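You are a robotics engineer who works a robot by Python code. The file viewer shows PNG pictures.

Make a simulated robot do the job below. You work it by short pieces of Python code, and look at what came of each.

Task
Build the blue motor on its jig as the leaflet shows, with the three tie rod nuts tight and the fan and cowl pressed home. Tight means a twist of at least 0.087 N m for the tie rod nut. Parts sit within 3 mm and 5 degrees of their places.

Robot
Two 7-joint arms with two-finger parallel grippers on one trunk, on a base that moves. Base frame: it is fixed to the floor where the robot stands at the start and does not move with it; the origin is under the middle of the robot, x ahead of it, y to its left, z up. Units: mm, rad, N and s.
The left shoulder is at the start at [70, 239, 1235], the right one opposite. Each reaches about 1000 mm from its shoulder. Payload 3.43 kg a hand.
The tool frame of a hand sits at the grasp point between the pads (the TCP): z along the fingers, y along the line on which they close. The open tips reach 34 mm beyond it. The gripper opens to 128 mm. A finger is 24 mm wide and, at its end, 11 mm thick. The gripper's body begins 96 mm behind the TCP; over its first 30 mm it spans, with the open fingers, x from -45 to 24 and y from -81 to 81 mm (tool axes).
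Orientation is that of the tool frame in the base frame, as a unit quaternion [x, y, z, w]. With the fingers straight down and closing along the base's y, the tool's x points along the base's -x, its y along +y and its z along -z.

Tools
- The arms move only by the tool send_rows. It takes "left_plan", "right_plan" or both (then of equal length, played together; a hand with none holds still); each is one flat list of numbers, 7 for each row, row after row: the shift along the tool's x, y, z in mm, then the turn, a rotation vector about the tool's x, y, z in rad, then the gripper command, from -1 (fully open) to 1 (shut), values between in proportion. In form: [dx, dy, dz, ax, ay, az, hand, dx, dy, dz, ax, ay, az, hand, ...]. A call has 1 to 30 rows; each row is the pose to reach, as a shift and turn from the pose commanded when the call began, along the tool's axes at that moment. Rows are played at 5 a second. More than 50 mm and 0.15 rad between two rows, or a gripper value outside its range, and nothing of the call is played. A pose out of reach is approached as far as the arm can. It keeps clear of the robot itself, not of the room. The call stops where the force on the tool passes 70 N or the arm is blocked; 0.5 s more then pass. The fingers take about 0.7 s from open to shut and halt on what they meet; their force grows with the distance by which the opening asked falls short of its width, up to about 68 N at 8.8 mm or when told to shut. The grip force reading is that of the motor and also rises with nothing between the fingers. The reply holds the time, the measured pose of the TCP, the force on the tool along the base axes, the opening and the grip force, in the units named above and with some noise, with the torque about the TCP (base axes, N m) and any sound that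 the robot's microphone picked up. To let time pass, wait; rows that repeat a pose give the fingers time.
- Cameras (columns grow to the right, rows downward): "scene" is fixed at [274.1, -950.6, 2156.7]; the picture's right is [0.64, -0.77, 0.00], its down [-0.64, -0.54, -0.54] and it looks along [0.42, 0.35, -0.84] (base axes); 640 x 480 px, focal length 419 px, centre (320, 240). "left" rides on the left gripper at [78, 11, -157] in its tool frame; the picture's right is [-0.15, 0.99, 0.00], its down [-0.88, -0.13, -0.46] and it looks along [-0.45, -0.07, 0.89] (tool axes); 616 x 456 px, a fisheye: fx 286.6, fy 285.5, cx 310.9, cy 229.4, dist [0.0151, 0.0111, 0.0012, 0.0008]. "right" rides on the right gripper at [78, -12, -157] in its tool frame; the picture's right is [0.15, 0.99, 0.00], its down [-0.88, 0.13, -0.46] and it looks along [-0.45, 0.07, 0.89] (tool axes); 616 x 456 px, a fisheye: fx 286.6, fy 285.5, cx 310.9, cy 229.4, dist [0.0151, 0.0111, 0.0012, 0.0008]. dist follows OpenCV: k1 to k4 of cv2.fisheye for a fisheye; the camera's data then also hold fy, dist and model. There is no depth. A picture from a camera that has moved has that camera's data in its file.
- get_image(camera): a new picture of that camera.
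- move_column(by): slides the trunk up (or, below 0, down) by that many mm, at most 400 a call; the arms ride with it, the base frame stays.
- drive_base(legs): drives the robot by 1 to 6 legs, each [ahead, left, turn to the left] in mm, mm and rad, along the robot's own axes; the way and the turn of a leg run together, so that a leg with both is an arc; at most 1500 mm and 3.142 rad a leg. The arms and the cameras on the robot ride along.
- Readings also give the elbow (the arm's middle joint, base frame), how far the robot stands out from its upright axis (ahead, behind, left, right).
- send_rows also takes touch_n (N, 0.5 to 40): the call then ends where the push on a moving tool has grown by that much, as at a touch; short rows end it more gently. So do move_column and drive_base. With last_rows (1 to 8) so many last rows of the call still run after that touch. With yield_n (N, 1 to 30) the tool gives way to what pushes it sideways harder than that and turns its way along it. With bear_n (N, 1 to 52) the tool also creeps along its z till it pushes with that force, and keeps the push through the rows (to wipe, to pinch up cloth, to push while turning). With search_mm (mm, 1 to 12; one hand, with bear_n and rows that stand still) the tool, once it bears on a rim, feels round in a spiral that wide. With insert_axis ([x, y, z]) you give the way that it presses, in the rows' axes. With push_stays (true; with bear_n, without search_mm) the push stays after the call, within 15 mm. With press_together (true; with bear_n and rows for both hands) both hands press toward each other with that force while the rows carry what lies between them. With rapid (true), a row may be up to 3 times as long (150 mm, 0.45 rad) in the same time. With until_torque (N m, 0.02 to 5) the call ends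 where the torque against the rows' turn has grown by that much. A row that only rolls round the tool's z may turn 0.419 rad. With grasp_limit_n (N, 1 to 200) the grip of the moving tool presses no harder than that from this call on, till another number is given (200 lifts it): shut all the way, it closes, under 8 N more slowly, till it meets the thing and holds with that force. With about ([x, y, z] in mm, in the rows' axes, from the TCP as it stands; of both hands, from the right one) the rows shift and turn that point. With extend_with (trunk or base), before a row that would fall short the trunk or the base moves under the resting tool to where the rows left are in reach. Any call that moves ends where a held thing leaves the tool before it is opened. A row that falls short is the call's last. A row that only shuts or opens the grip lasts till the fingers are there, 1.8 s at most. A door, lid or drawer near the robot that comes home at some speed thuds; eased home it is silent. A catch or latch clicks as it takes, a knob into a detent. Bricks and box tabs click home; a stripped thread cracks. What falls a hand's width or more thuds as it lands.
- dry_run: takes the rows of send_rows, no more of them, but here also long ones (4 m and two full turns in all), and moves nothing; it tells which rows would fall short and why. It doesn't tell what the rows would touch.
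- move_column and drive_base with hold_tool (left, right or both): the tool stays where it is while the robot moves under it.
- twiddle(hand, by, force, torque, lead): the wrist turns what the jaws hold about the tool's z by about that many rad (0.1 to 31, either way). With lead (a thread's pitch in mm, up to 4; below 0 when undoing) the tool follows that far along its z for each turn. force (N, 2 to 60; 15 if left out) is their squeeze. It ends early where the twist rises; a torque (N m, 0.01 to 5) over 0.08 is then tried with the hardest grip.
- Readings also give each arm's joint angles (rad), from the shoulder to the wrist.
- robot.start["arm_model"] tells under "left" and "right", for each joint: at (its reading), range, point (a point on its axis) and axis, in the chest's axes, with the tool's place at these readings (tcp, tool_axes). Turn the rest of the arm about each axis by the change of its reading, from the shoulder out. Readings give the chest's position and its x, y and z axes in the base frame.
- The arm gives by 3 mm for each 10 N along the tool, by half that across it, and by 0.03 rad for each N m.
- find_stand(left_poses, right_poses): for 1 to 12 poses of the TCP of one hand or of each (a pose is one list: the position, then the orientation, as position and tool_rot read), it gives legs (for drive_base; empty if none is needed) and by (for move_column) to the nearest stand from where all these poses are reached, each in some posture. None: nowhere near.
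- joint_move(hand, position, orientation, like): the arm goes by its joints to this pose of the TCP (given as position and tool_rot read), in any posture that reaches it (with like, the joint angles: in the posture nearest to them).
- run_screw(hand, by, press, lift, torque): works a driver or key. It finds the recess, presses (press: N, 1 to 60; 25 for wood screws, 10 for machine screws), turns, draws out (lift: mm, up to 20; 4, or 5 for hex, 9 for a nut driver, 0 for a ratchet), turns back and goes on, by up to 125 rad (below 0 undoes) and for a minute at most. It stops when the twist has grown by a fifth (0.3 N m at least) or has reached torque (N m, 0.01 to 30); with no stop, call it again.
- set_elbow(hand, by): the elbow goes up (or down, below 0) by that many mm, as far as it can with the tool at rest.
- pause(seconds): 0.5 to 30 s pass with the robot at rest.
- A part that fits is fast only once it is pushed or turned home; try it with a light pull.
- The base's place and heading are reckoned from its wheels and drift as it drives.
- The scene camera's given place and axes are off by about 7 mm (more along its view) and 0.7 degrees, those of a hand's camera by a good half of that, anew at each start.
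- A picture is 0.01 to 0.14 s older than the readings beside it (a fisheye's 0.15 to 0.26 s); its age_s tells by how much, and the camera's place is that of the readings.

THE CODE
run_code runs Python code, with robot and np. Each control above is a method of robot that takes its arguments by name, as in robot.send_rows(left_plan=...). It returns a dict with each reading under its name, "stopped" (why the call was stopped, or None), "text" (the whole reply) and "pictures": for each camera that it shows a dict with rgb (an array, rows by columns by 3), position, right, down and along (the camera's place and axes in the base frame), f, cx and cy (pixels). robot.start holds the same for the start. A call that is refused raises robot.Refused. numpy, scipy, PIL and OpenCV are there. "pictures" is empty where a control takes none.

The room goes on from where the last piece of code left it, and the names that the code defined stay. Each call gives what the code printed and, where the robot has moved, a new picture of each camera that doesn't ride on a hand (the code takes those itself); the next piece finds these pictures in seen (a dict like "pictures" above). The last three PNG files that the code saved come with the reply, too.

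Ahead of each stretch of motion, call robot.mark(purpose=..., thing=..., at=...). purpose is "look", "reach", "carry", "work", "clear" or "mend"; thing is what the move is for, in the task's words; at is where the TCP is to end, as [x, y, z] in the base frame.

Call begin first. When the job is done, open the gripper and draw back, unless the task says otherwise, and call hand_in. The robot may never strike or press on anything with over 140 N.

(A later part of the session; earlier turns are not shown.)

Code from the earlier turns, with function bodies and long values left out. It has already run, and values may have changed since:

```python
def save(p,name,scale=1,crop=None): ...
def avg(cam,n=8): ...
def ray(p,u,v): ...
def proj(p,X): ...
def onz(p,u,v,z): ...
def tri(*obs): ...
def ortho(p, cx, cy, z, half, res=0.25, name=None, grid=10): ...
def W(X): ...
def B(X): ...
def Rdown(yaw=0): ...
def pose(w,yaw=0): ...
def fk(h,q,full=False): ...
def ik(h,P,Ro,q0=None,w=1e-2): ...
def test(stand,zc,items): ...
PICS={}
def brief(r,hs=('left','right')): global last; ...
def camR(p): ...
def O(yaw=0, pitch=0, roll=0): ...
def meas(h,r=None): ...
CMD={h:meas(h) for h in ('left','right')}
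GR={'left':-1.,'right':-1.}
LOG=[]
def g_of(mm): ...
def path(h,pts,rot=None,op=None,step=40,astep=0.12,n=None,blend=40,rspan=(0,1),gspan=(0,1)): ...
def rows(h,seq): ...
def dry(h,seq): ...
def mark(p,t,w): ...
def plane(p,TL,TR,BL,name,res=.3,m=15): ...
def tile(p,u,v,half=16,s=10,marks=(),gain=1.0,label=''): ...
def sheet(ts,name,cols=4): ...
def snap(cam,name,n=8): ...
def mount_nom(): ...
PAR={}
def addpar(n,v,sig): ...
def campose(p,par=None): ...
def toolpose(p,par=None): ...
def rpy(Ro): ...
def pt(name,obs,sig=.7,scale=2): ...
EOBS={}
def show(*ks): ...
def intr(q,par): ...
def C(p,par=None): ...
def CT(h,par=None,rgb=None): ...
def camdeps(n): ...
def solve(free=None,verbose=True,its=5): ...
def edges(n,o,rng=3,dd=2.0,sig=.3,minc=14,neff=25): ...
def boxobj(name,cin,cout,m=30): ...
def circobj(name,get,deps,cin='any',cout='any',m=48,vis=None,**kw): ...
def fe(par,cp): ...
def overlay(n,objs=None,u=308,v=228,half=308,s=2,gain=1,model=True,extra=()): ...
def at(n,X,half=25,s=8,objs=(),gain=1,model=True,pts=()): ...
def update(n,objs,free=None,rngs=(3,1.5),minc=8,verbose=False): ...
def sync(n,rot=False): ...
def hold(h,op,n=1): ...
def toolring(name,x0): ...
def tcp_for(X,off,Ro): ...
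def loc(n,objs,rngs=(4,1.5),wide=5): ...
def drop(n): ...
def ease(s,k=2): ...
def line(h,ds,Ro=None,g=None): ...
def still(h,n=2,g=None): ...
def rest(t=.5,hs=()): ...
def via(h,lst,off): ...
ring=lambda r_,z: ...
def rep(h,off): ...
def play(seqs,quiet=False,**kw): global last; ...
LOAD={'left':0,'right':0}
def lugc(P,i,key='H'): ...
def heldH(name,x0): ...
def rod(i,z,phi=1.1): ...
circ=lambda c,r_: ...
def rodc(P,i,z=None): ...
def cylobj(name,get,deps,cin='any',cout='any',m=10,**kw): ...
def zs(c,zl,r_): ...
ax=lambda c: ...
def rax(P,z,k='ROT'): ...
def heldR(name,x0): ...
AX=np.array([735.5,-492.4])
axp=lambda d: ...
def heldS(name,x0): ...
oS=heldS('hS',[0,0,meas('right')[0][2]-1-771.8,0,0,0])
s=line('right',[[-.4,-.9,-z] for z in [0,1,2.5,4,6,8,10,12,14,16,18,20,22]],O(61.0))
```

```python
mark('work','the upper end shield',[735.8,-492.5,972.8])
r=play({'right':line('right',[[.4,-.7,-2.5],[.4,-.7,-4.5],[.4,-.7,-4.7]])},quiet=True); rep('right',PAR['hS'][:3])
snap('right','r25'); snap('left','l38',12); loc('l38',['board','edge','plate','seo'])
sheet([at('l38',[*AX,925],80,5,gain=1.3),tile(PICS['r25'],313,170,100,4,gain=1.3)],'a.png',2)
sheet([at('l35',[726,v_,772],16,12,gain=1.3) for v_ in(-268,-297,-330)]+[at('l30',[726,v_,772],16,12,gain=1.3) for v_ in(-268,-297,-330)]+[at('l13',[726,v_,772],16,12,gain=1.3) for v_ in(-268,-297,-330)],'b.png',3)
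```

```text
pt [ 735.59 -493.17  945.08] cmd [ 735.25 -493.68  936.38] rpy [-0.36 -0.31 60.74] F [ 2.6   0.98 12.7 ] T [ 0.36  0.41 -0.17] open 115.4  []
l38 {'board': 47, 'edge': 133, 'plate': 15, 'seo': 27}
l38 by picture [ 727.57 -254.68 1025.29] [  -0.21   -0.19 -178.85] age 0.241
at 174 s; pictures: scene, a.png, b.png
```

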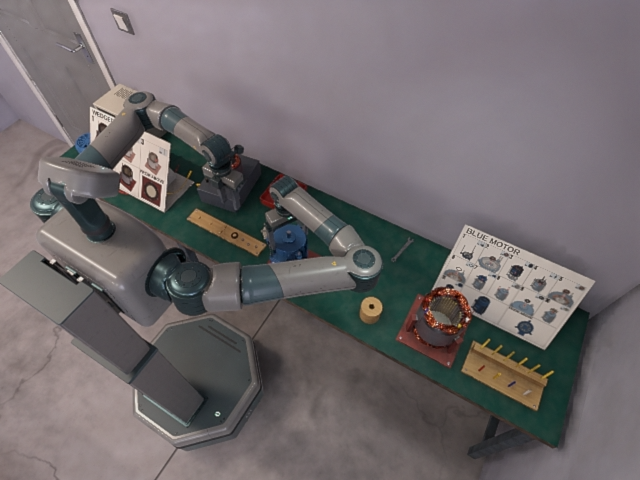

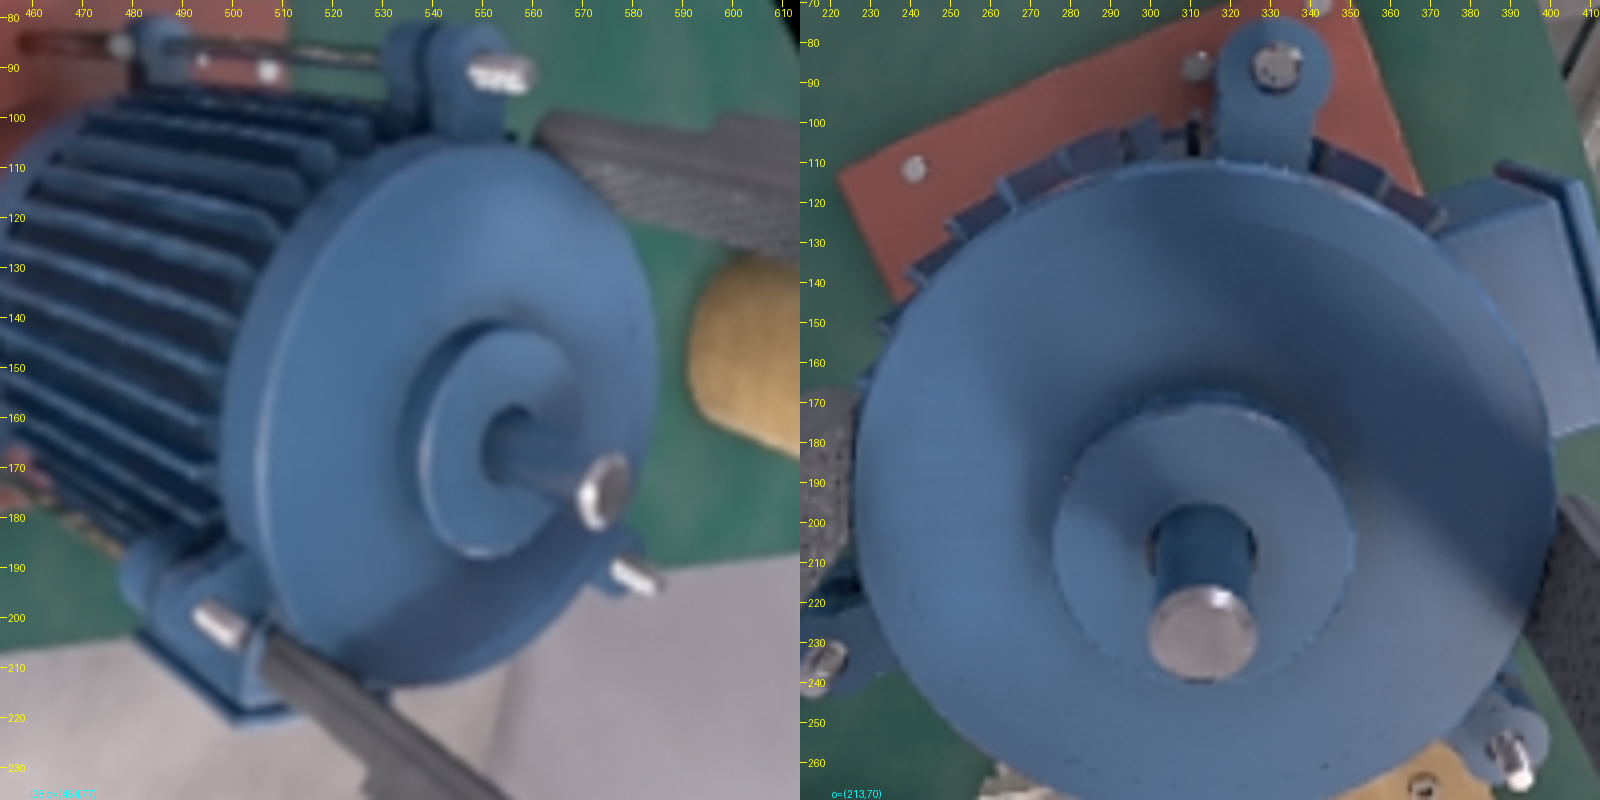

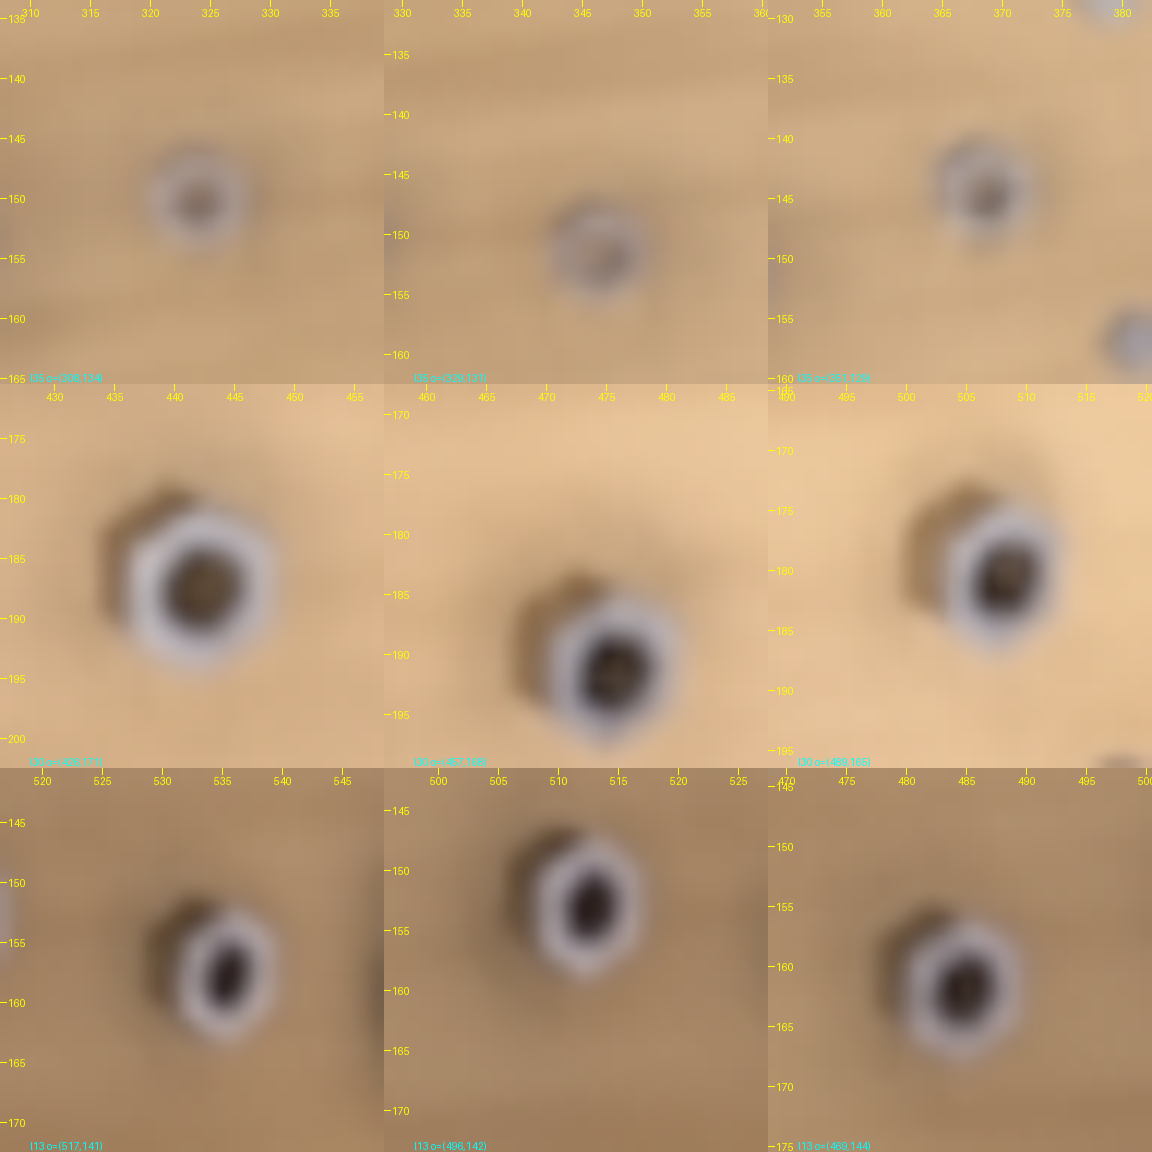

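```python
NUT=[]
for ob in([(442.3,187.6),(535.5,157.9),(324,150.2)],[(475.8,191.6),(512.7,153.1),(346.6,151.6)],[(508.3,180.6),(484.9,161.8),(368.7,144.6)]):
    X,e=tri(*[(C(n),*q) for n,q in zip(('l30','l13','l35'),ob)]); NUT.append(X); print(X,e)
def hexa(c,yaw,af=10): 
    a=np.radians(yaw+np.arange(6)*60); V=np.array(c)+af/np.sqrt(3)*np.stack([np.cos(a),np.sin(a),0*a],1)
    return np.vstack([V[i]+(V[(i+1)%6]-V[i])*t for i in range(6) for t in(0,.25,.5,.75)])
sheet([at(n,X,12,16,gain=1.3,pts=[hexa(X,1.1),hexa([X[0],X[1],768.6],1.1)]) for n in('l30','l13') for X in NUT],'b.png',3)
addpar('S2',[735.6,-492.5,np.radians(1.2),945],[.5,.5,.05,5])
for i in range(3): circobj('S2l%d'%i,lambda P,i=i:lugc(P,i,'S2')+[P['RL'][2]],['S2'],'blue','notblue',dd=2,m=32,vis='far')
addpar('S3',[951,57.6],[5,.3]); circobj('S2o',lambda P:[*P['S2'][:2],*P['S3']],['S2','S3'],'blue','notblue',m=72,vis='far')
update('l38',['S2l0','S2l2','S2o','rt0'],free=['S2','S3'],rngs=(2.5,1.2)); show('S2','S3')
c0=PAR['S2'][:2]
at('l38',[*AX,945],75,7,['S2l0','S2l1','S2l2','S2o'],gain=1.3,pts=[circ([*c0,PAR['S3'][0]],57.6),circ([*c0,937],57.6),circ([*c0,960],23),circ(rodc(PAR,0,957.8),2.2),circ(rodc(PAR,1,957.8),2.2)]).save('a.png')
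```

```text
[ 726.09 -267.31  774.78] [0.05 0.14 0.18]
[ 720.13 -298.78  774.85] [0.11 0.04 0.11]
[ 727.22 -331.48  774.72] [0.16 0.05 0.13]
l38 {'S2l0': 7, 'S2l2': 11, 'S2o': 34, 'rt0': 0}
S2 [ 736.07 -492.94    0.02  944.03] +- [0.22 0.37 0.   0.45]
S3 [949.91  57.22] +- [0.49 0.18]
at 174 s; pictures: b.png, a.png
```

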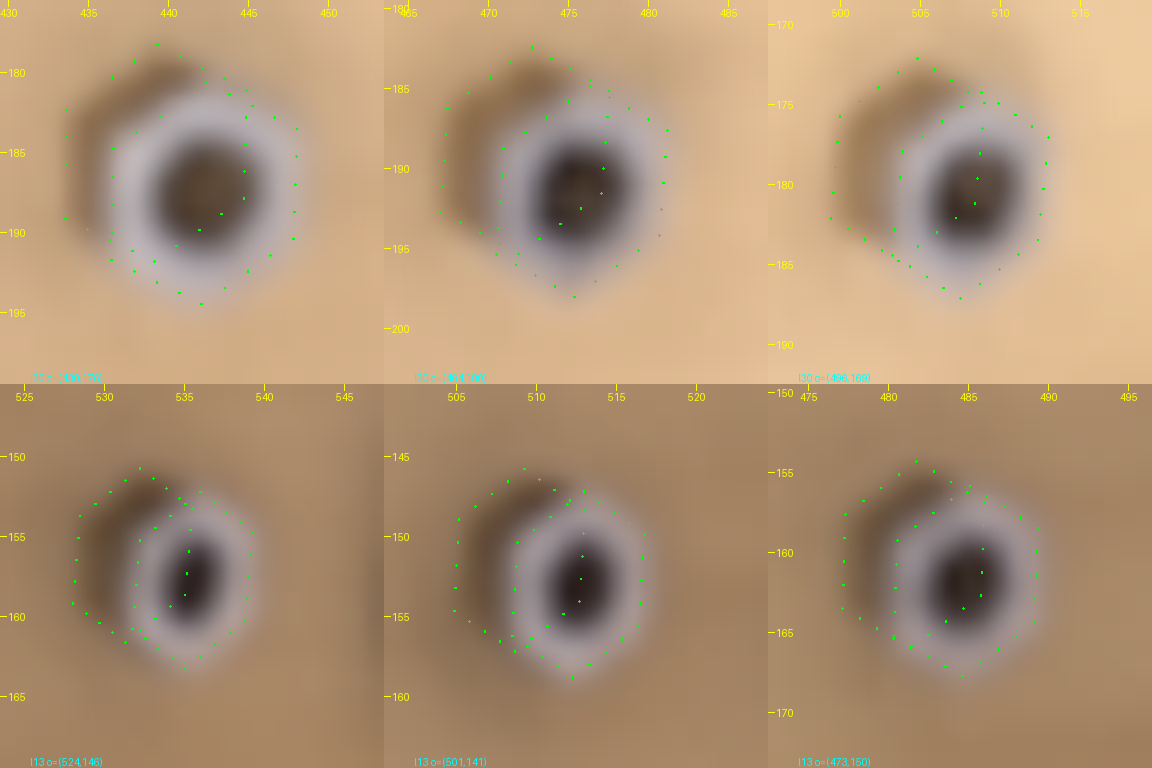

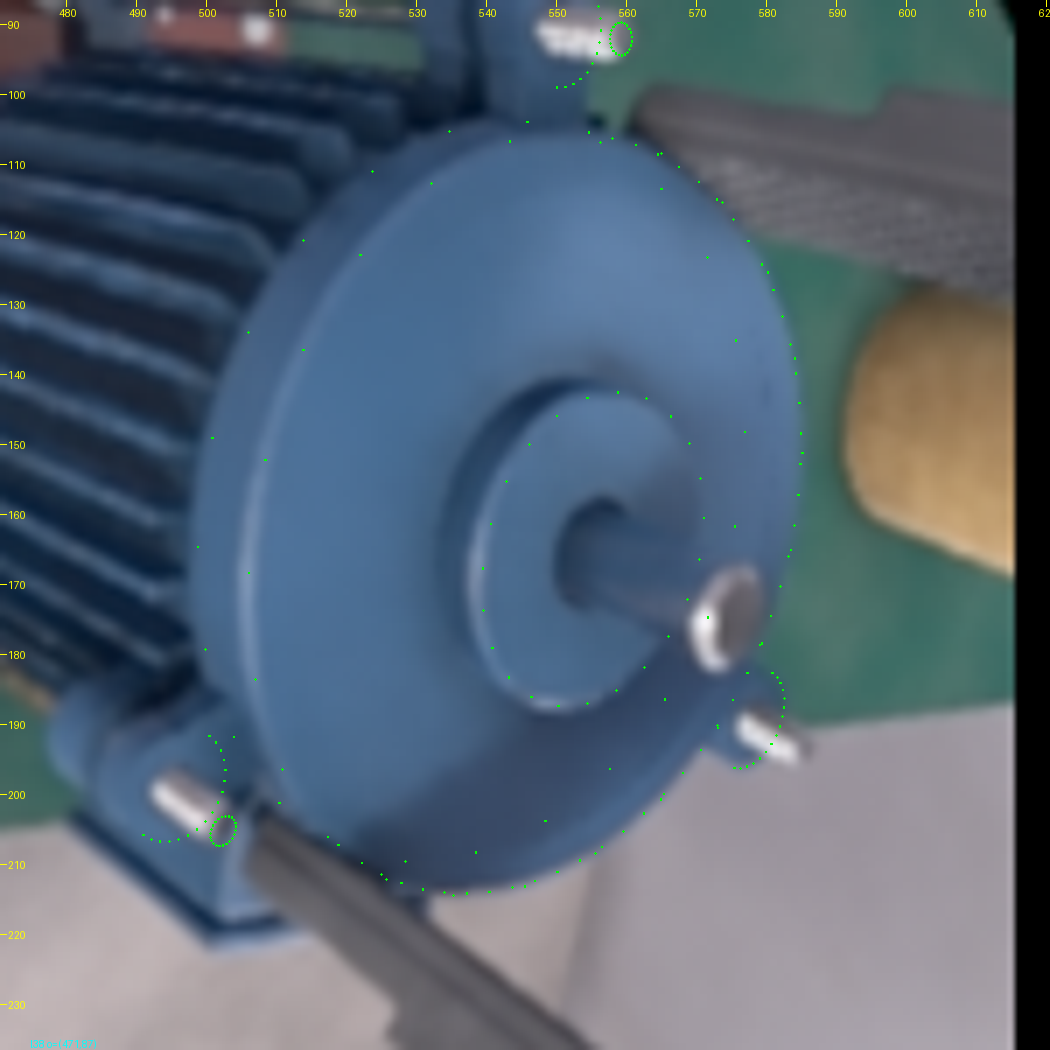

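```python
for k in [k for k in EOBS if k[1].startswith('S2')]: EOBS.pop(k)
mark('clear','the upper end shield',[770,-720,1030])
r=play({'right':line('right',[[0,.5,6]])+line('right',[[0,.5,8]],g=-1.0)},quiet=True); LOAD['right']=0; rep('right',[0,0,0])
sync('l38',rot=True); N=NUT[0]; TL=O(181.1)
mark('reach','the first tie rod nut',[N[0],N[1],805])
sr=path('right',[[735.5,-493,1060],[770,-720,1035]],O(0),blend=28,step=34,rspan=(.25,1))
sl=path('left',[[N[0],N[1],817]],TL,op=22,step=30)
r=play({'left':sl,'right':sr}); rest(.5,('left','right'))
p=snap('left','l39'); loc('l39',['board','edge','seo','plate']); snap('right','r26',12); loc('r26',['edge','plate','S2o'])
sheet([at('l39',N,33,12,gain=1.2,pts=[hexa(N,1.1)]),at('r26',[*AX,945],80,5,gain=1.3)],'a.png',2)
for i in range(3): print(i,rodc(PAR,i),robot.dry_run(left_plan=rows('left',[(np.array([728,-300,1030.]),TL,1),(rodc(PAR,i,1030),TL,1),(rodc(PAR,i,980),TL,1)]))['text'])
```

```text
pt [ 735.42 -492.4   972.4 ] cmd [ 735.44 -493.4   971.6 ] rpy [-0.29 -0.21 60.84] F [ 0.18 -0.74  0.1 ] T [-0.02  0.   -0.04] open 127.9  []
sync l38 [ 727.48 -254.67 1025.25] [  -0.21   -0.18 -178.85] shift [-0.52  0.33  0.25] vs read [-0.03  0.27  1.45]
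t 178.3 stopped: None
left W [ 725.73 -267.82  817.5 ] rpy [   0.      0.   -178.84] F [0.02 0.1  0.  ] T [-0.02 -0.01 -0.02] open 23.4 grip 0.0 q [ 1.28  0.24 -1.73  1.92 -1.92  1.45  1.73]
right W [ 770.4  -718.54 1035.2 ] rpy [ 0.2  -0.36  0.24] F [-0.86 -0.26 -0.1 ] T [-0.01 -0.03  0.02] open 127.9 grip 0.1 q [ 1.57  1.32 -1.45  1.96  1.61 -1.67  0.64]
t 178.8 stopped: None
left W [ 725.75 -267.72  817.5 ] rpy [   0.      0.   -178.84] F [ 0.15 -0.94  0.2 ] T [ 0.03 -0.01  0.01] open 23.4 grip 0.1 q [ 1.28  0.24 -1.73  1.92 -1.92  1.45  1.73]
right W [ 770.37 -718.73 1035.1 ] rpy [ 0.08 -0.35  0.24] F [-0.18 -0.48  0.2 ] T [-0.03 -0.01 -0.06] open 127.9 grip 0.1 q [ 1.57  1.33 -1.45  1.96  1.61 -1.67  0.64]
   mean F [0.07 0.21 0.06]
   mean F [ 0.01 -0.02 -0.07]
l39 {'board': 43, 'edge': 83, 'seo': 16, 'plate': 33}
l39 by picture [ 726.49 -267.47  817.01] [  -0.09    0.06 -178.88] age 0.224
r26 {'edge': 150, 'plate': 17, 'S2o': 32}
r26 by picture [ 769.18 -719.82 1034.98] [ 0.03 -0.22  0.26] age 0.228
0 [ 807.04 -490.6   957.81] every row is in reach
1 [ 698.13 -430.6   957.81] every row is in reach
2 [ 700.62 -554.93  957.81] left hand would fall short: row 2, 3 (row 2: joint 2 at its end (1 is at the shoulder); short by 12.0 mm and 0.0 rad; no clear posture reaches the last pose from here; it does with the base -71.0 mm ahead and -71.0 to the left; it does with the tool turned by [-0.14, -0.209, 0.0] rad about the base axes; with extend_with the robot looks for a place from which the rows are in reach)
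at 179 s; pictures: scene, a.png
```

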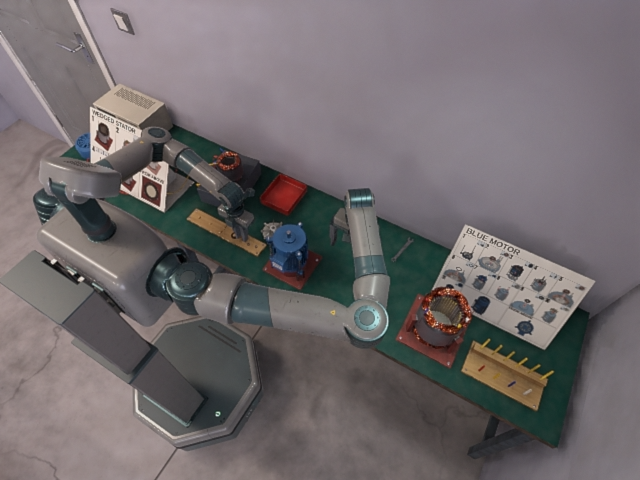

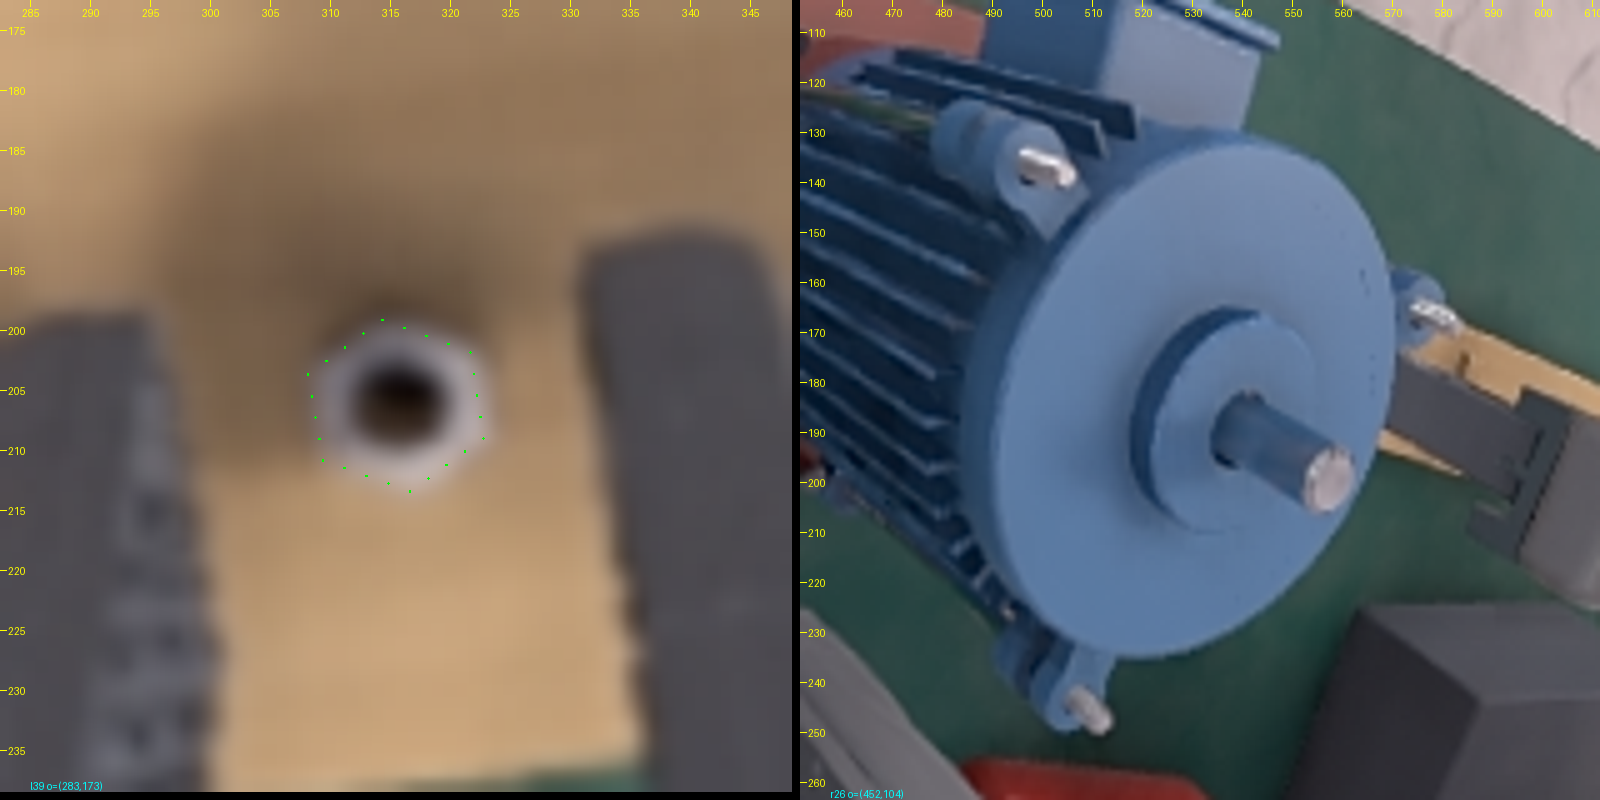

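```python
sync('l39')
s=ease(path('left',[[N[0],N[1],805.3]],TL,n=2),1); s+=[(s[-1][0],s[-1][1],1.0)]
r=play({'left':s},grasp_limit_n=25)
zg=meas('left')[0][2]
p=snap('left','l40'); P,Ro=loc('l40',['board','edge','seo','plate']); print('nut in tool',Ro.inv().apply(N-P))
tile(p,315,208,33,12,[proj(C('l40'),hexa(N,1.1))],1.2).save('a.png')
if 8.5<last['left_opening']<11 and zg<807:
    RP=rodc(PAR,1)
    mark('carry','the first tie rod nut',[RP[0],RP[1],992])
    s=path('left',[[N[0],N[1],850],[705,-350,1012],[RP[0],RP[1],1016],[RP[0],RP[1],999]],TL,blend=[25,60,12],step=36)
    r=play({'left':s}); rest(.7,('left',))
    p=snap('left','l41'); P,Ro=loc('l41',['board','edge','seo','plate','S2o']); snap('right','r27',12); loc('r27',['edge','plate','S2o'])
    sheet([tile(p,315,208,33,12,[proj(C('l41'),circ(RP,2.2)),proj(C('l41'),circ([*RP[:2],944.3],8.7))],1.3),at('r27',RP,25,16,gain=1.3,pts=[circ(RP,2.2)])],'b.png',2)
```

```text
sync l39 [ 726.49 -267.47  817.01] [  -0.09    0.06 -178.88] shift [ 0.4  -0.16  0.01] vs read [ 0.74  0.26 -0.49]
t 181.4 stopped: None
left W [ 725.14 -267.72  805.6 ] rpy [   0.23   -0.02 -178.84] F [ 0.08 -0.12  0.3 ] T [-0.01 -0.04  0.  ] open 9.1 grip 26.5 q [ 1.26  0.24 -1.74  1.9  -1.95  1.44  1.72]
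l40 {'board': 40, 'edge': 38, 'seo': 21, 'plate': 31}
l40 by picture [ 726.86 -267.45  805.16] [   0.09    0.04 -178.87] age 0.241
nut in tool [-0.78 -0.2  30.38]
t 184.3 stopped: None
left W [ 699.16 -430.47  997.5 ] rpy [  -0.02   -0.23 -178.96] F [ 0.64 -0.41  0.2 ] T [-0.01  0.02 -0.01] open 9.1 grip 25.8 q [ 1.52 -0.14 -1.52  1.71 -1.61  1.64  1.87]
t 185.0 stopped: None
left W [ 698.97 -430.43  997.3 ] rpy [  -0.02   -0.23 -178.96] F [ 0.23  0.16 -0.4 ] T [ 0.01 -0.02 -0.03] open 9.1 grip 26.2 q [ 1.52 -0.14 -1.52  1.71 -1.61  1.64  1.87]
   mean F [-0.57 -0.07  0.03]
l41 {'board': 22, 'edge': 145, 'seo': 25, 'plate': 32, 'S2o': 29}
l41 by picture [ 698.38 -430.73  998.22] [  -0.1    -0.16 -178.81] age 0.25
r27 {'edge': 154, 'plate': 21, 'S2o': 34}
r27 by picture [ 769.01 -721.02 1035.75] [ 0.04 -0.26  0.3 ] age 0.254
at 185 s; pictures: scene, a.png, b.png
```

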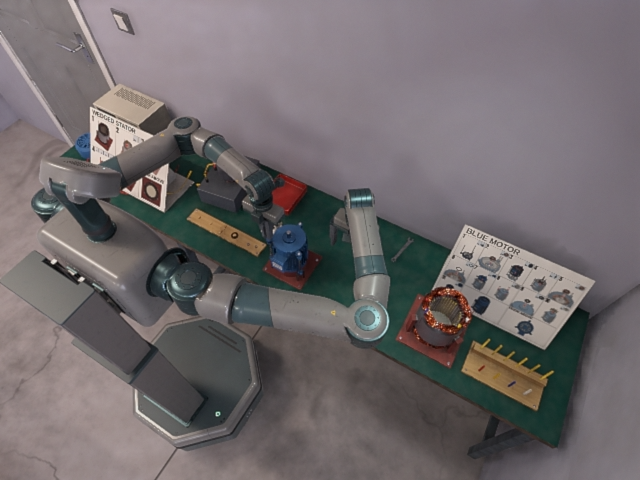

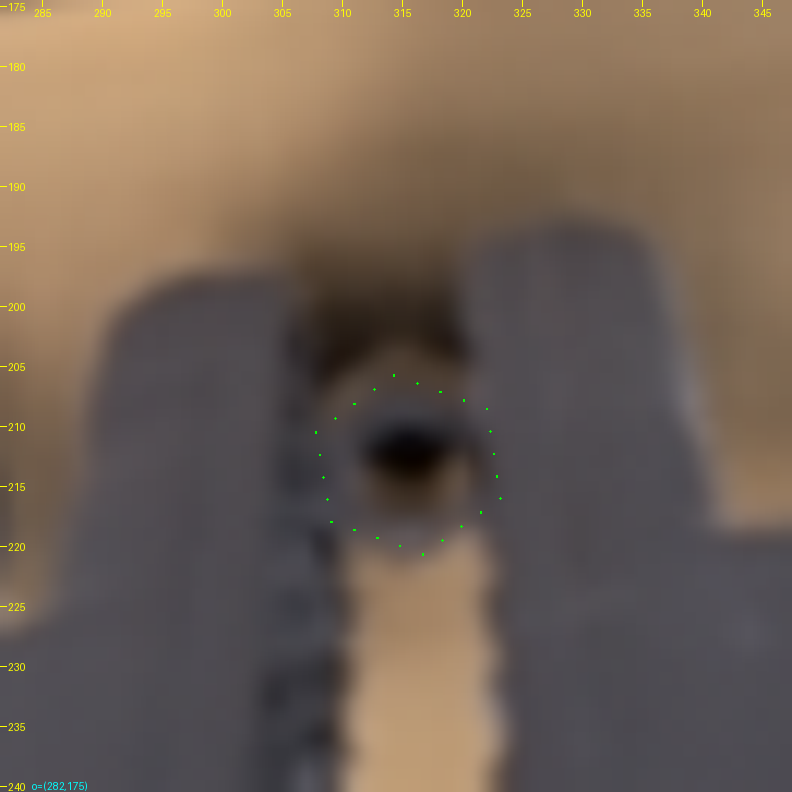

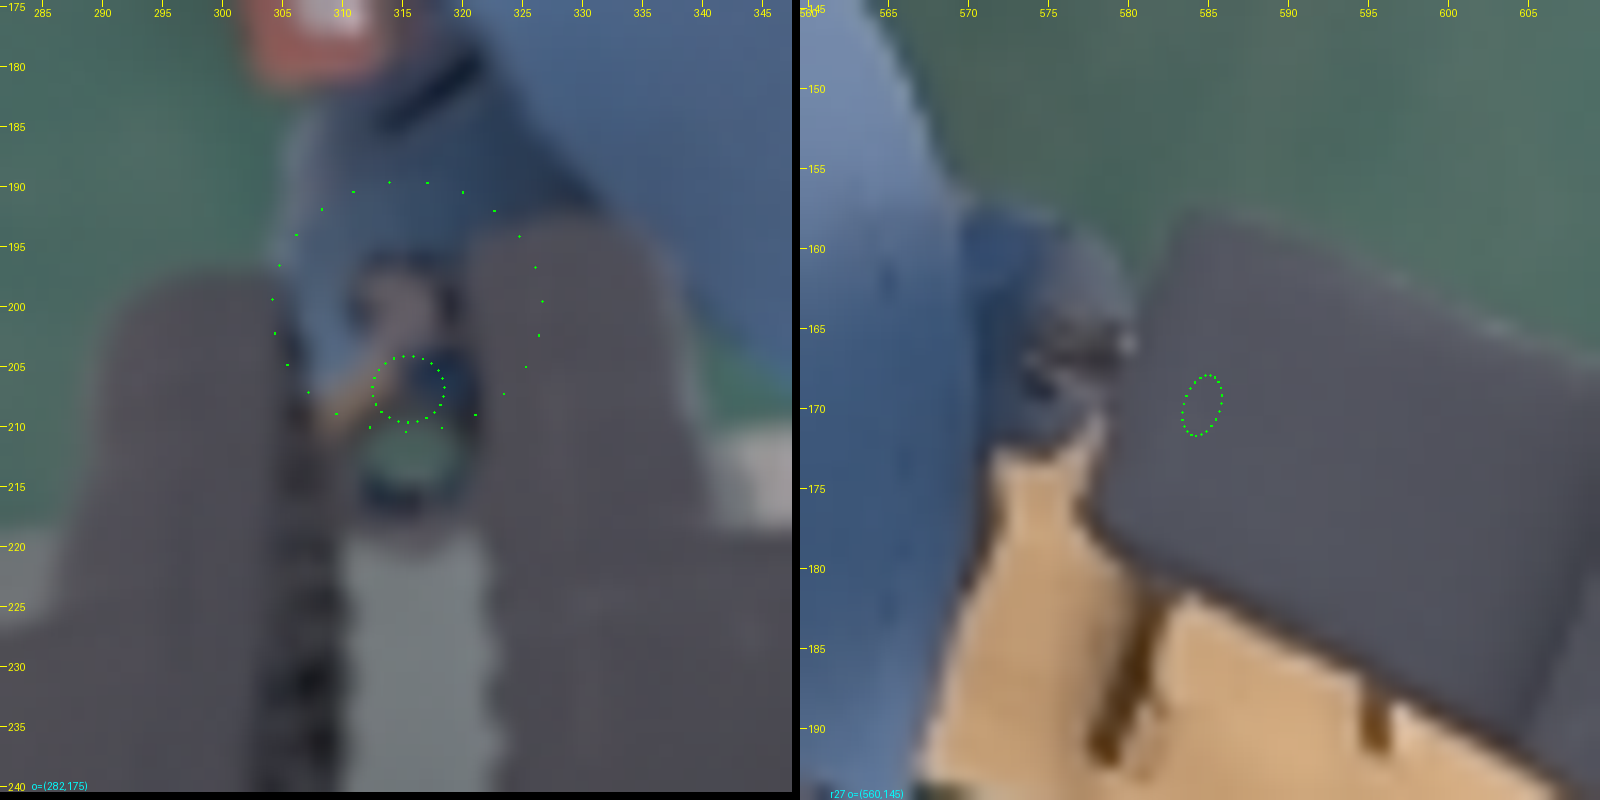

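```python
noff=np.array([-1.1,0,35.7])
s=line('left',[[.7,.45,-z] for z in [1,2,3,4,5,6,7,8,9,10,11,12]],TL)
r=play({'left':s},touch_n=4,quiet=True); rep('left',noff); rest(.5)
p=snap('left','l42'); P,Ro=loc('l42',['board','edge','seo','plate','S2o']); print(P+Ro.apply(noff))
tile(p,315,208,33,12,[proj(C('l42'),circ(RP,2.2)),proj(C('l42'),circ([*RP[:2],944.3],8.7))],1.3).save('a.png')
```

```text
pt [ 697.03 -431.41  951.2 ] cmd [ 697.73 -430.18  951.3 ] rpy [   0.1    -0.12 -178.84] F [ 0.98 -1.38  0.  ] T [-0.09 -0.07 -0.01] open 9.1  []
t 188.3 stopped: None
l42 {'board': 25, 'edge': 135, 'seo': 25, 'plate': 39, 'S2o': 31}
l42 by picture [ 699.16 -431.06  986.99] [   0.01   -0.01 -178.79] age 0.235
[ 698.05 -431.09  951.29]
at 188 s; pictures: scene, a.png
```

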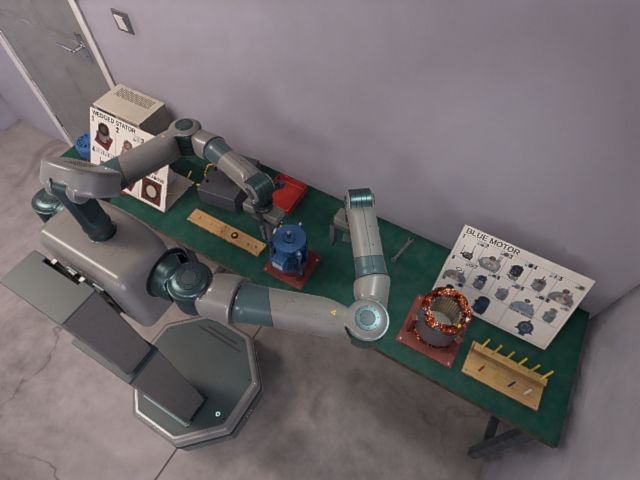

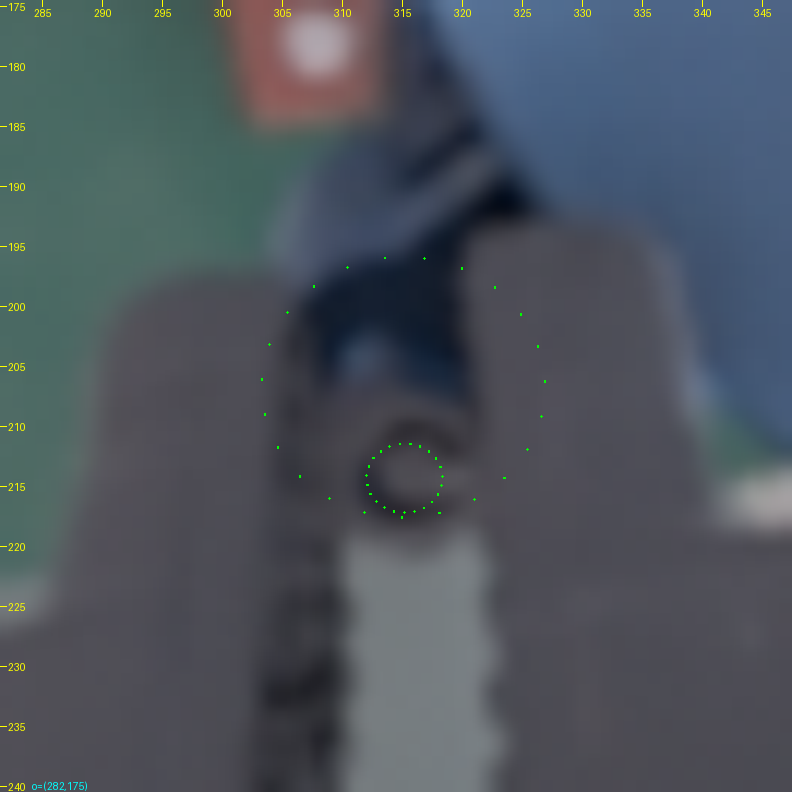

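```python
def about(h,X,off,yaws,zs=None,g=None,tilt=None):
    zs=[X[2]]*len(yaws) if zs is None else zs
    return [(tcp_for([X[0],X[1],z],off,O(y)),O(y),GR[h] if g is None else g) for y,z in zip(yaws,zs)]
mark('work','the first tie rod nut',[RP[0],RP[1],980])
Xc=CMD['left'][0]+CMD['left'][1].apply(noff); Xc[:2]+=[.2,-.3]; print(Xc)
r=play({'left':about('left',Xc,noff,[166,143,121.1])},quiet=True); rep('left',noff)
r=play({'left':line('left',[[0,0,-z] for z in range(1,10)])},touch_n=4,quiet=True); rep('left',noff); rest(.5)
p=snap('left','l43'); P,Ro=loc('l43',['board','edge','seo','plate','S2o']); print(P+Ro.apply(noff))
tile(p,315,208,33,12,[proj(C('l43'),circ(RP,2.2)),proj(C('l43'),circ([*RP[:2],944.3],8.7))],1.3).save('a.png')
```

```text
[ 697.93 -430.48  951.3 ]
pt [ 697.83 -430.44  951.  ] cmd [ 697.93 -430.48  951.3 ] rpy [  0.01   0.26 121.34] F [ 2.48 -0.93  0.9 ] T [-0.01 -0.06  0.02] open 9.1  []
   >> ["stopped in row 5 (left hand): the force on the tool changed by as much as was asked; the commanded pose now lies on the row's line, as far along as the tool got"]
pt [ 698.18 -430.76  949.79] cmd [ 698.   -430.64  949.8 ] rpy [ -0.14   0.31 120.98] F [ 1.89 -1.44  0.4 ] T [-0.04 -0.12 -0.02] open 9.1 stopped in row 5 (left hand): the force on the tool changed by as much as was asked; the commanded pose now lies on the row's line, as far along as the tool got []
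t 191.7 stopped: None
l43 {'board': 20, 'edge': 38, 'seo': 25, 'plate': 7, 'S2o': 42}
l43 by picture [ 698.45 -432.88  985.28] [ -0.28  -0.05 121.05] age 0.224
[ 698.01 -431.82  949.58]
at 192 s; pictures: scene, a.png
```

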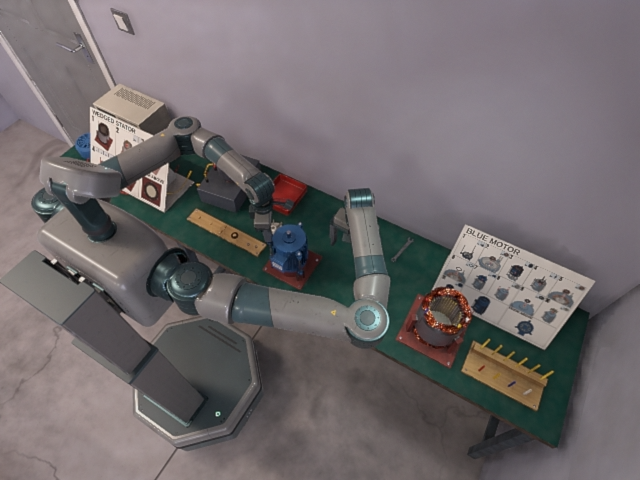

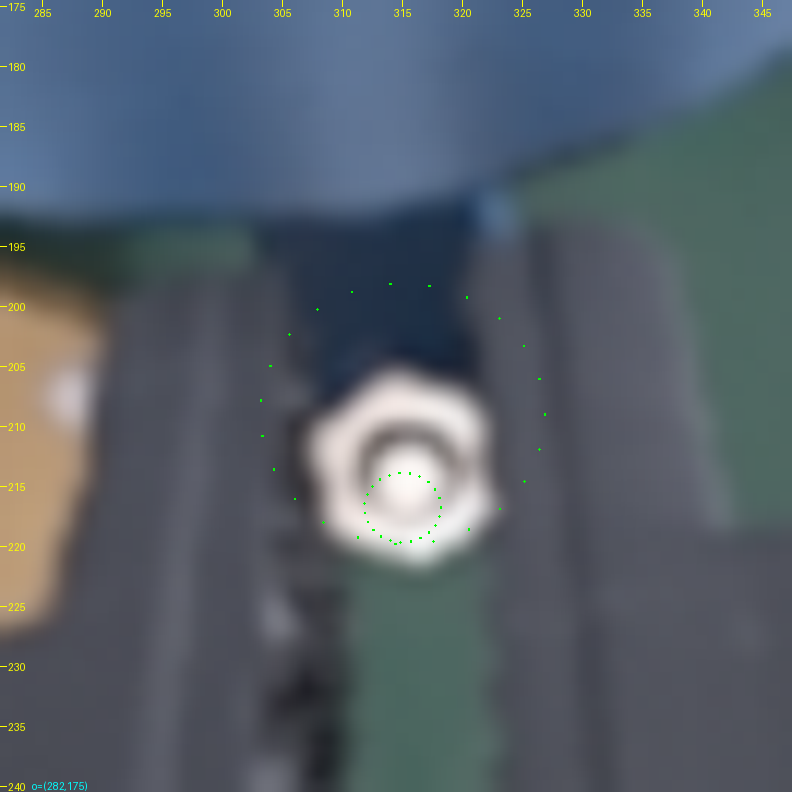

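```python
Xc=CMD['left'][0]+CMD['left'][1].apply(noff)
s=still('left',1,g_of(16))+[(np.array([Xc[0]+.4,Xc[1]-.3,CMD['left'][0][2]+1.2]),O(121.1),g_of(16))]
r=play({'left':s},quiet=True); rest(.5); rep('left',[0,0,34])
p=snap('left','l44'); P,Ro=loc('l44',['board','edge','seo','plate','S2o']); print(P+Ro.apply([0,0,34]))
snap('right','r28',12)
sheet([tile(p,315,208,33,12,[proj(CT('left'),hexa([0,0,31.5],0))],1.3),at('r28',RP,25,16,gain=1.3)],'a.png',2)
```

```text
t 193.2 stopped: None
pt [ 697.97 -430.7   952.3 ] cmd [ 698.4  -430.94  952.7 ] rpy [ -0.05   0.1  120.98] F [-0.07 -0.29  0.06] T [-0.04  0.01  0.02] open 16.3  []
l44 {'board': 19, 'edge': 40, 'seo': 20, 'plate': 7, 'S2o': 46}
l44 by picture [ 697.45 -431.75  986.34] [ -0.21  -0.06 121.05] age 0.248
[ 697.53 -431.65  952.34]
at 193 s; pictures: scene, a.png
```

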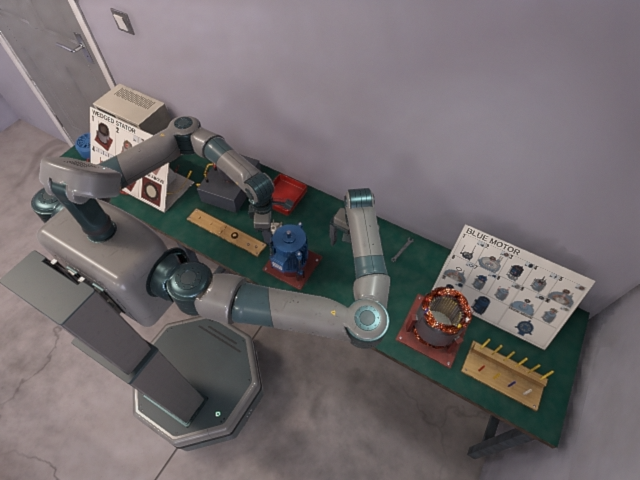

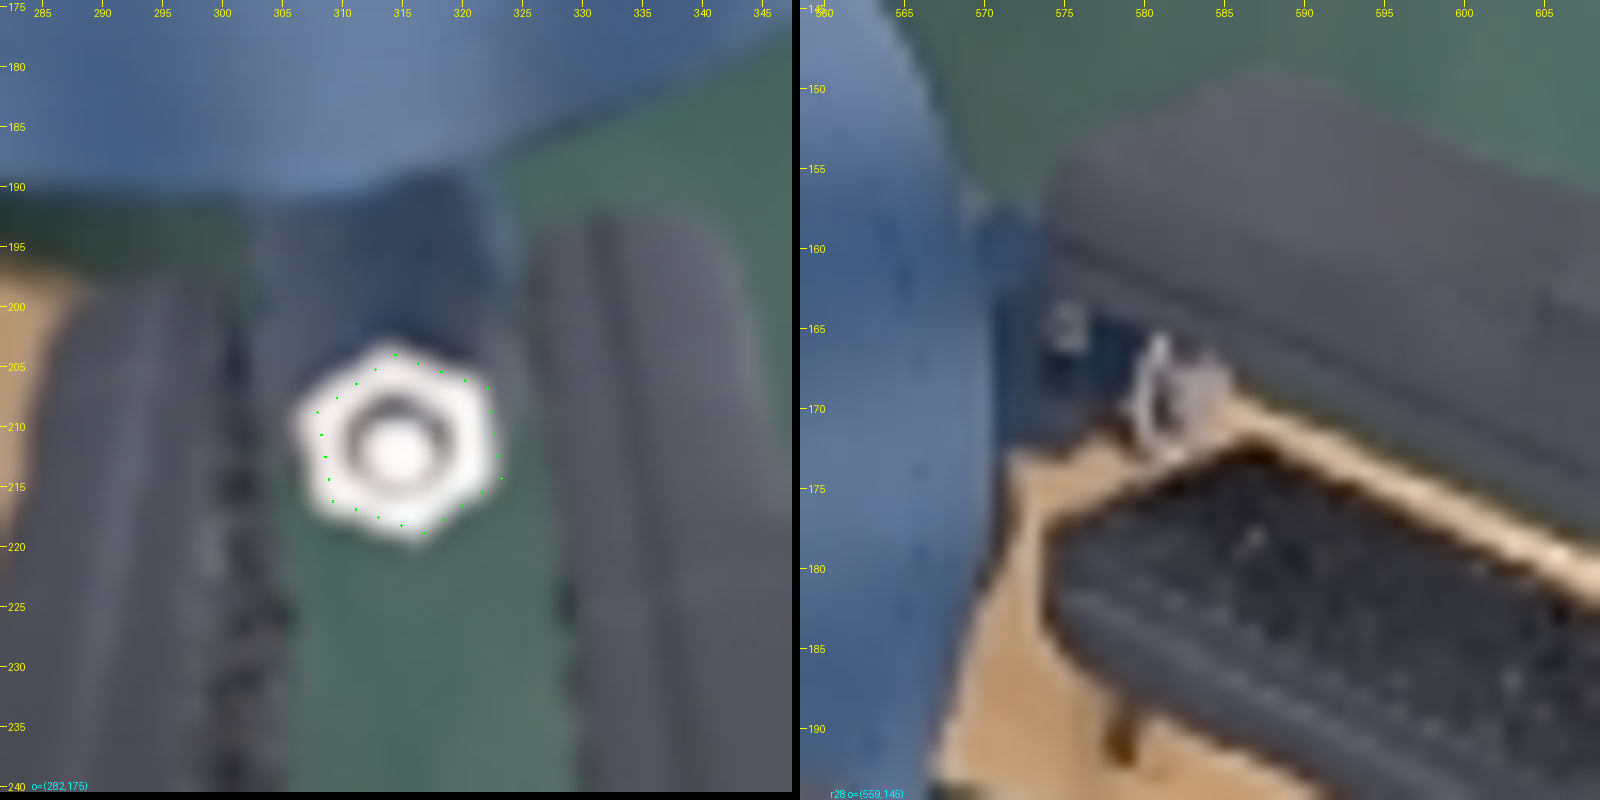

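```python
def twid(h,by,**kw):
    global last
    r=robot.twiddle(hand=h,by=by,**kw); last=r; LOG.append(r); brief(r,(h,))
    known=('time_s','left_','right_','trunk','robot x','stands','chest')
    print('   >>',[l for l in r['text'].split('\n') if not l.startswith(known)])
    P,Ro=meas(h); CMD[h]=(P,O(rpy(Ro)[2])); GR[h]=g_of(r[h+'_opening']); return r
r=twid('left',2*np.pi,force=12)
p=snap('left','l45'); snap('right','r29',12)
sheet([tile(p,315,208,33,12,[proj(CT('left'),hexa([0,0,32.5],0))],1.3),at('r29',RP,25,16,gain=1.3)],'a.png',2)
```

```text
t 207.2 stopped: None
left W [ 698.14 -431.71  986.4 ] rpy [ -0.1   -0.05 -58.91] F [ 0.21  0.07 -0.5 ] T [ 0.    0.01 -0.01] open 16.2 grip 0.1 q [ 1.57 -0.14 -1.59  1.71 -1.58  1.55 -2.33]
   >> ['fingers rolled: 6.283', 'strokes: 3']
at 207 s; pictures: scene, a.png
```

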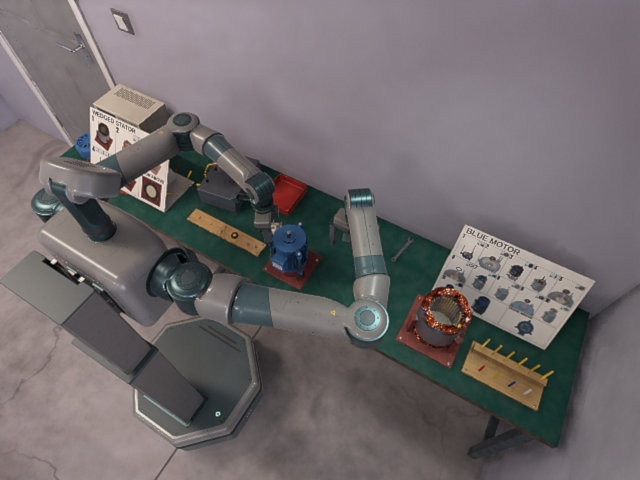

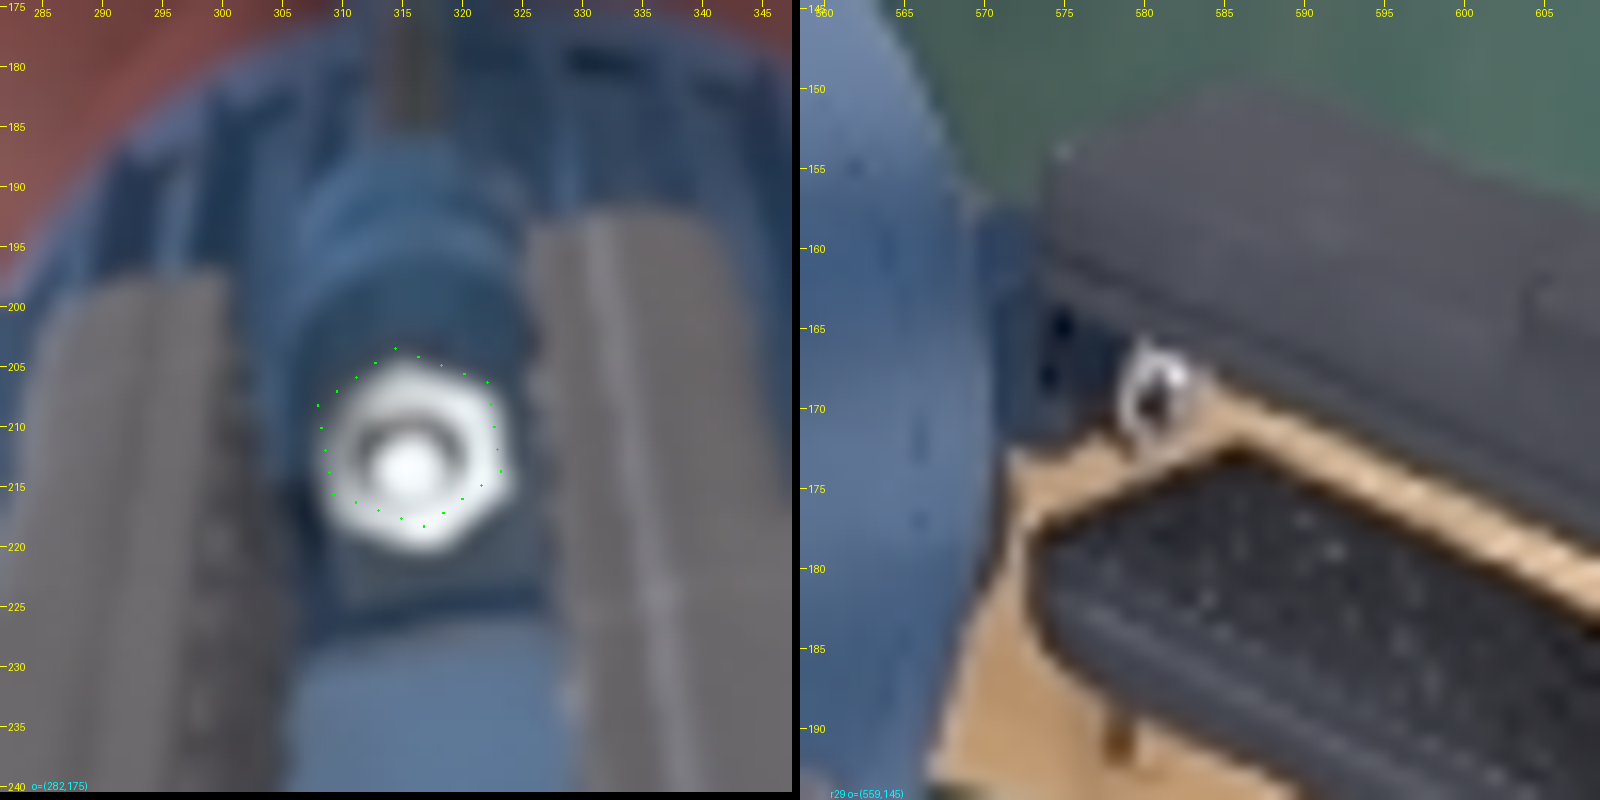

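```python
print([l for l in last['text'].split('\n') if 'allow' in l])
def nut_in_tool(n,u_,v_,z): 
    o,d=ray(CT(PICS[n]['cam']),u_,v_); return o+d*(z-o[2])/d[2]
nt=nut_in_tool('l45',315.8,212.4,32.5); print(nt)
Xn=CMD['left'][0]+CMD['left'][1].apply(nt); Xn[2]=947.3; print(Xn)
soff=np.array([-7,0,34.]); OP=g_of(14.5)
s=about('left',Xn,soff,[-59,-59],[951,947.3],g=g_of(16))
r=play({'left':s},quiet=True); rep('left',soff)
r=play({'left':about('left',Xn,soff,[-59,-66,-73,-80,-86],g=1.0)},quiet=True,grasp_limit_n=12); rep('left',soff)
t1=tile(snap('left','t'),315,215,40,10,gain=1.3)
r=play({'left':about('left',Xn,soff,[-86,-78,-70,-62,-54,-46,-39,-32,-26],g=OP)},quiet=True); rep('left',soff)
t2=tile(snap('left','t'),315,215,40,10,gain=1.3); sheet([t1,t2],'a.png',2); print(last['time_s'])
```

```text
[]
[-1.04 -0.05 32.5 ]
[ 698.64 -432.63  947.3 ]
pt [ 699.27 -431.87  947.61] cmd [ 698.64 -432.63  947.3 ] rpy [ -0.1   -0.05 -58.91] F [-0.03 -0.2   0.2 ] T [ 0.02  0.03 -0.01] open 16.2  []
pt [ 698.58 -433.13  947.18] cmd [ 698.64 -432.63  947.3 ] rpy [ -0.3    0.2  -85.82] F [-3.42  0.17  0.  ] T [-0.05  0.02  0.03] open 9.1  []
pt [ 699.3  -433.41  948.3 ] cmd [ 698.64 -432.63  947.3 ] rpy [  0.23   0.03 -26.31] F [0.78 0.98 0.3 ] T [ 0.01 -0.   -0.01] open 14.3  []
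212.6
at 213 s; pictures: scene, a.png
```

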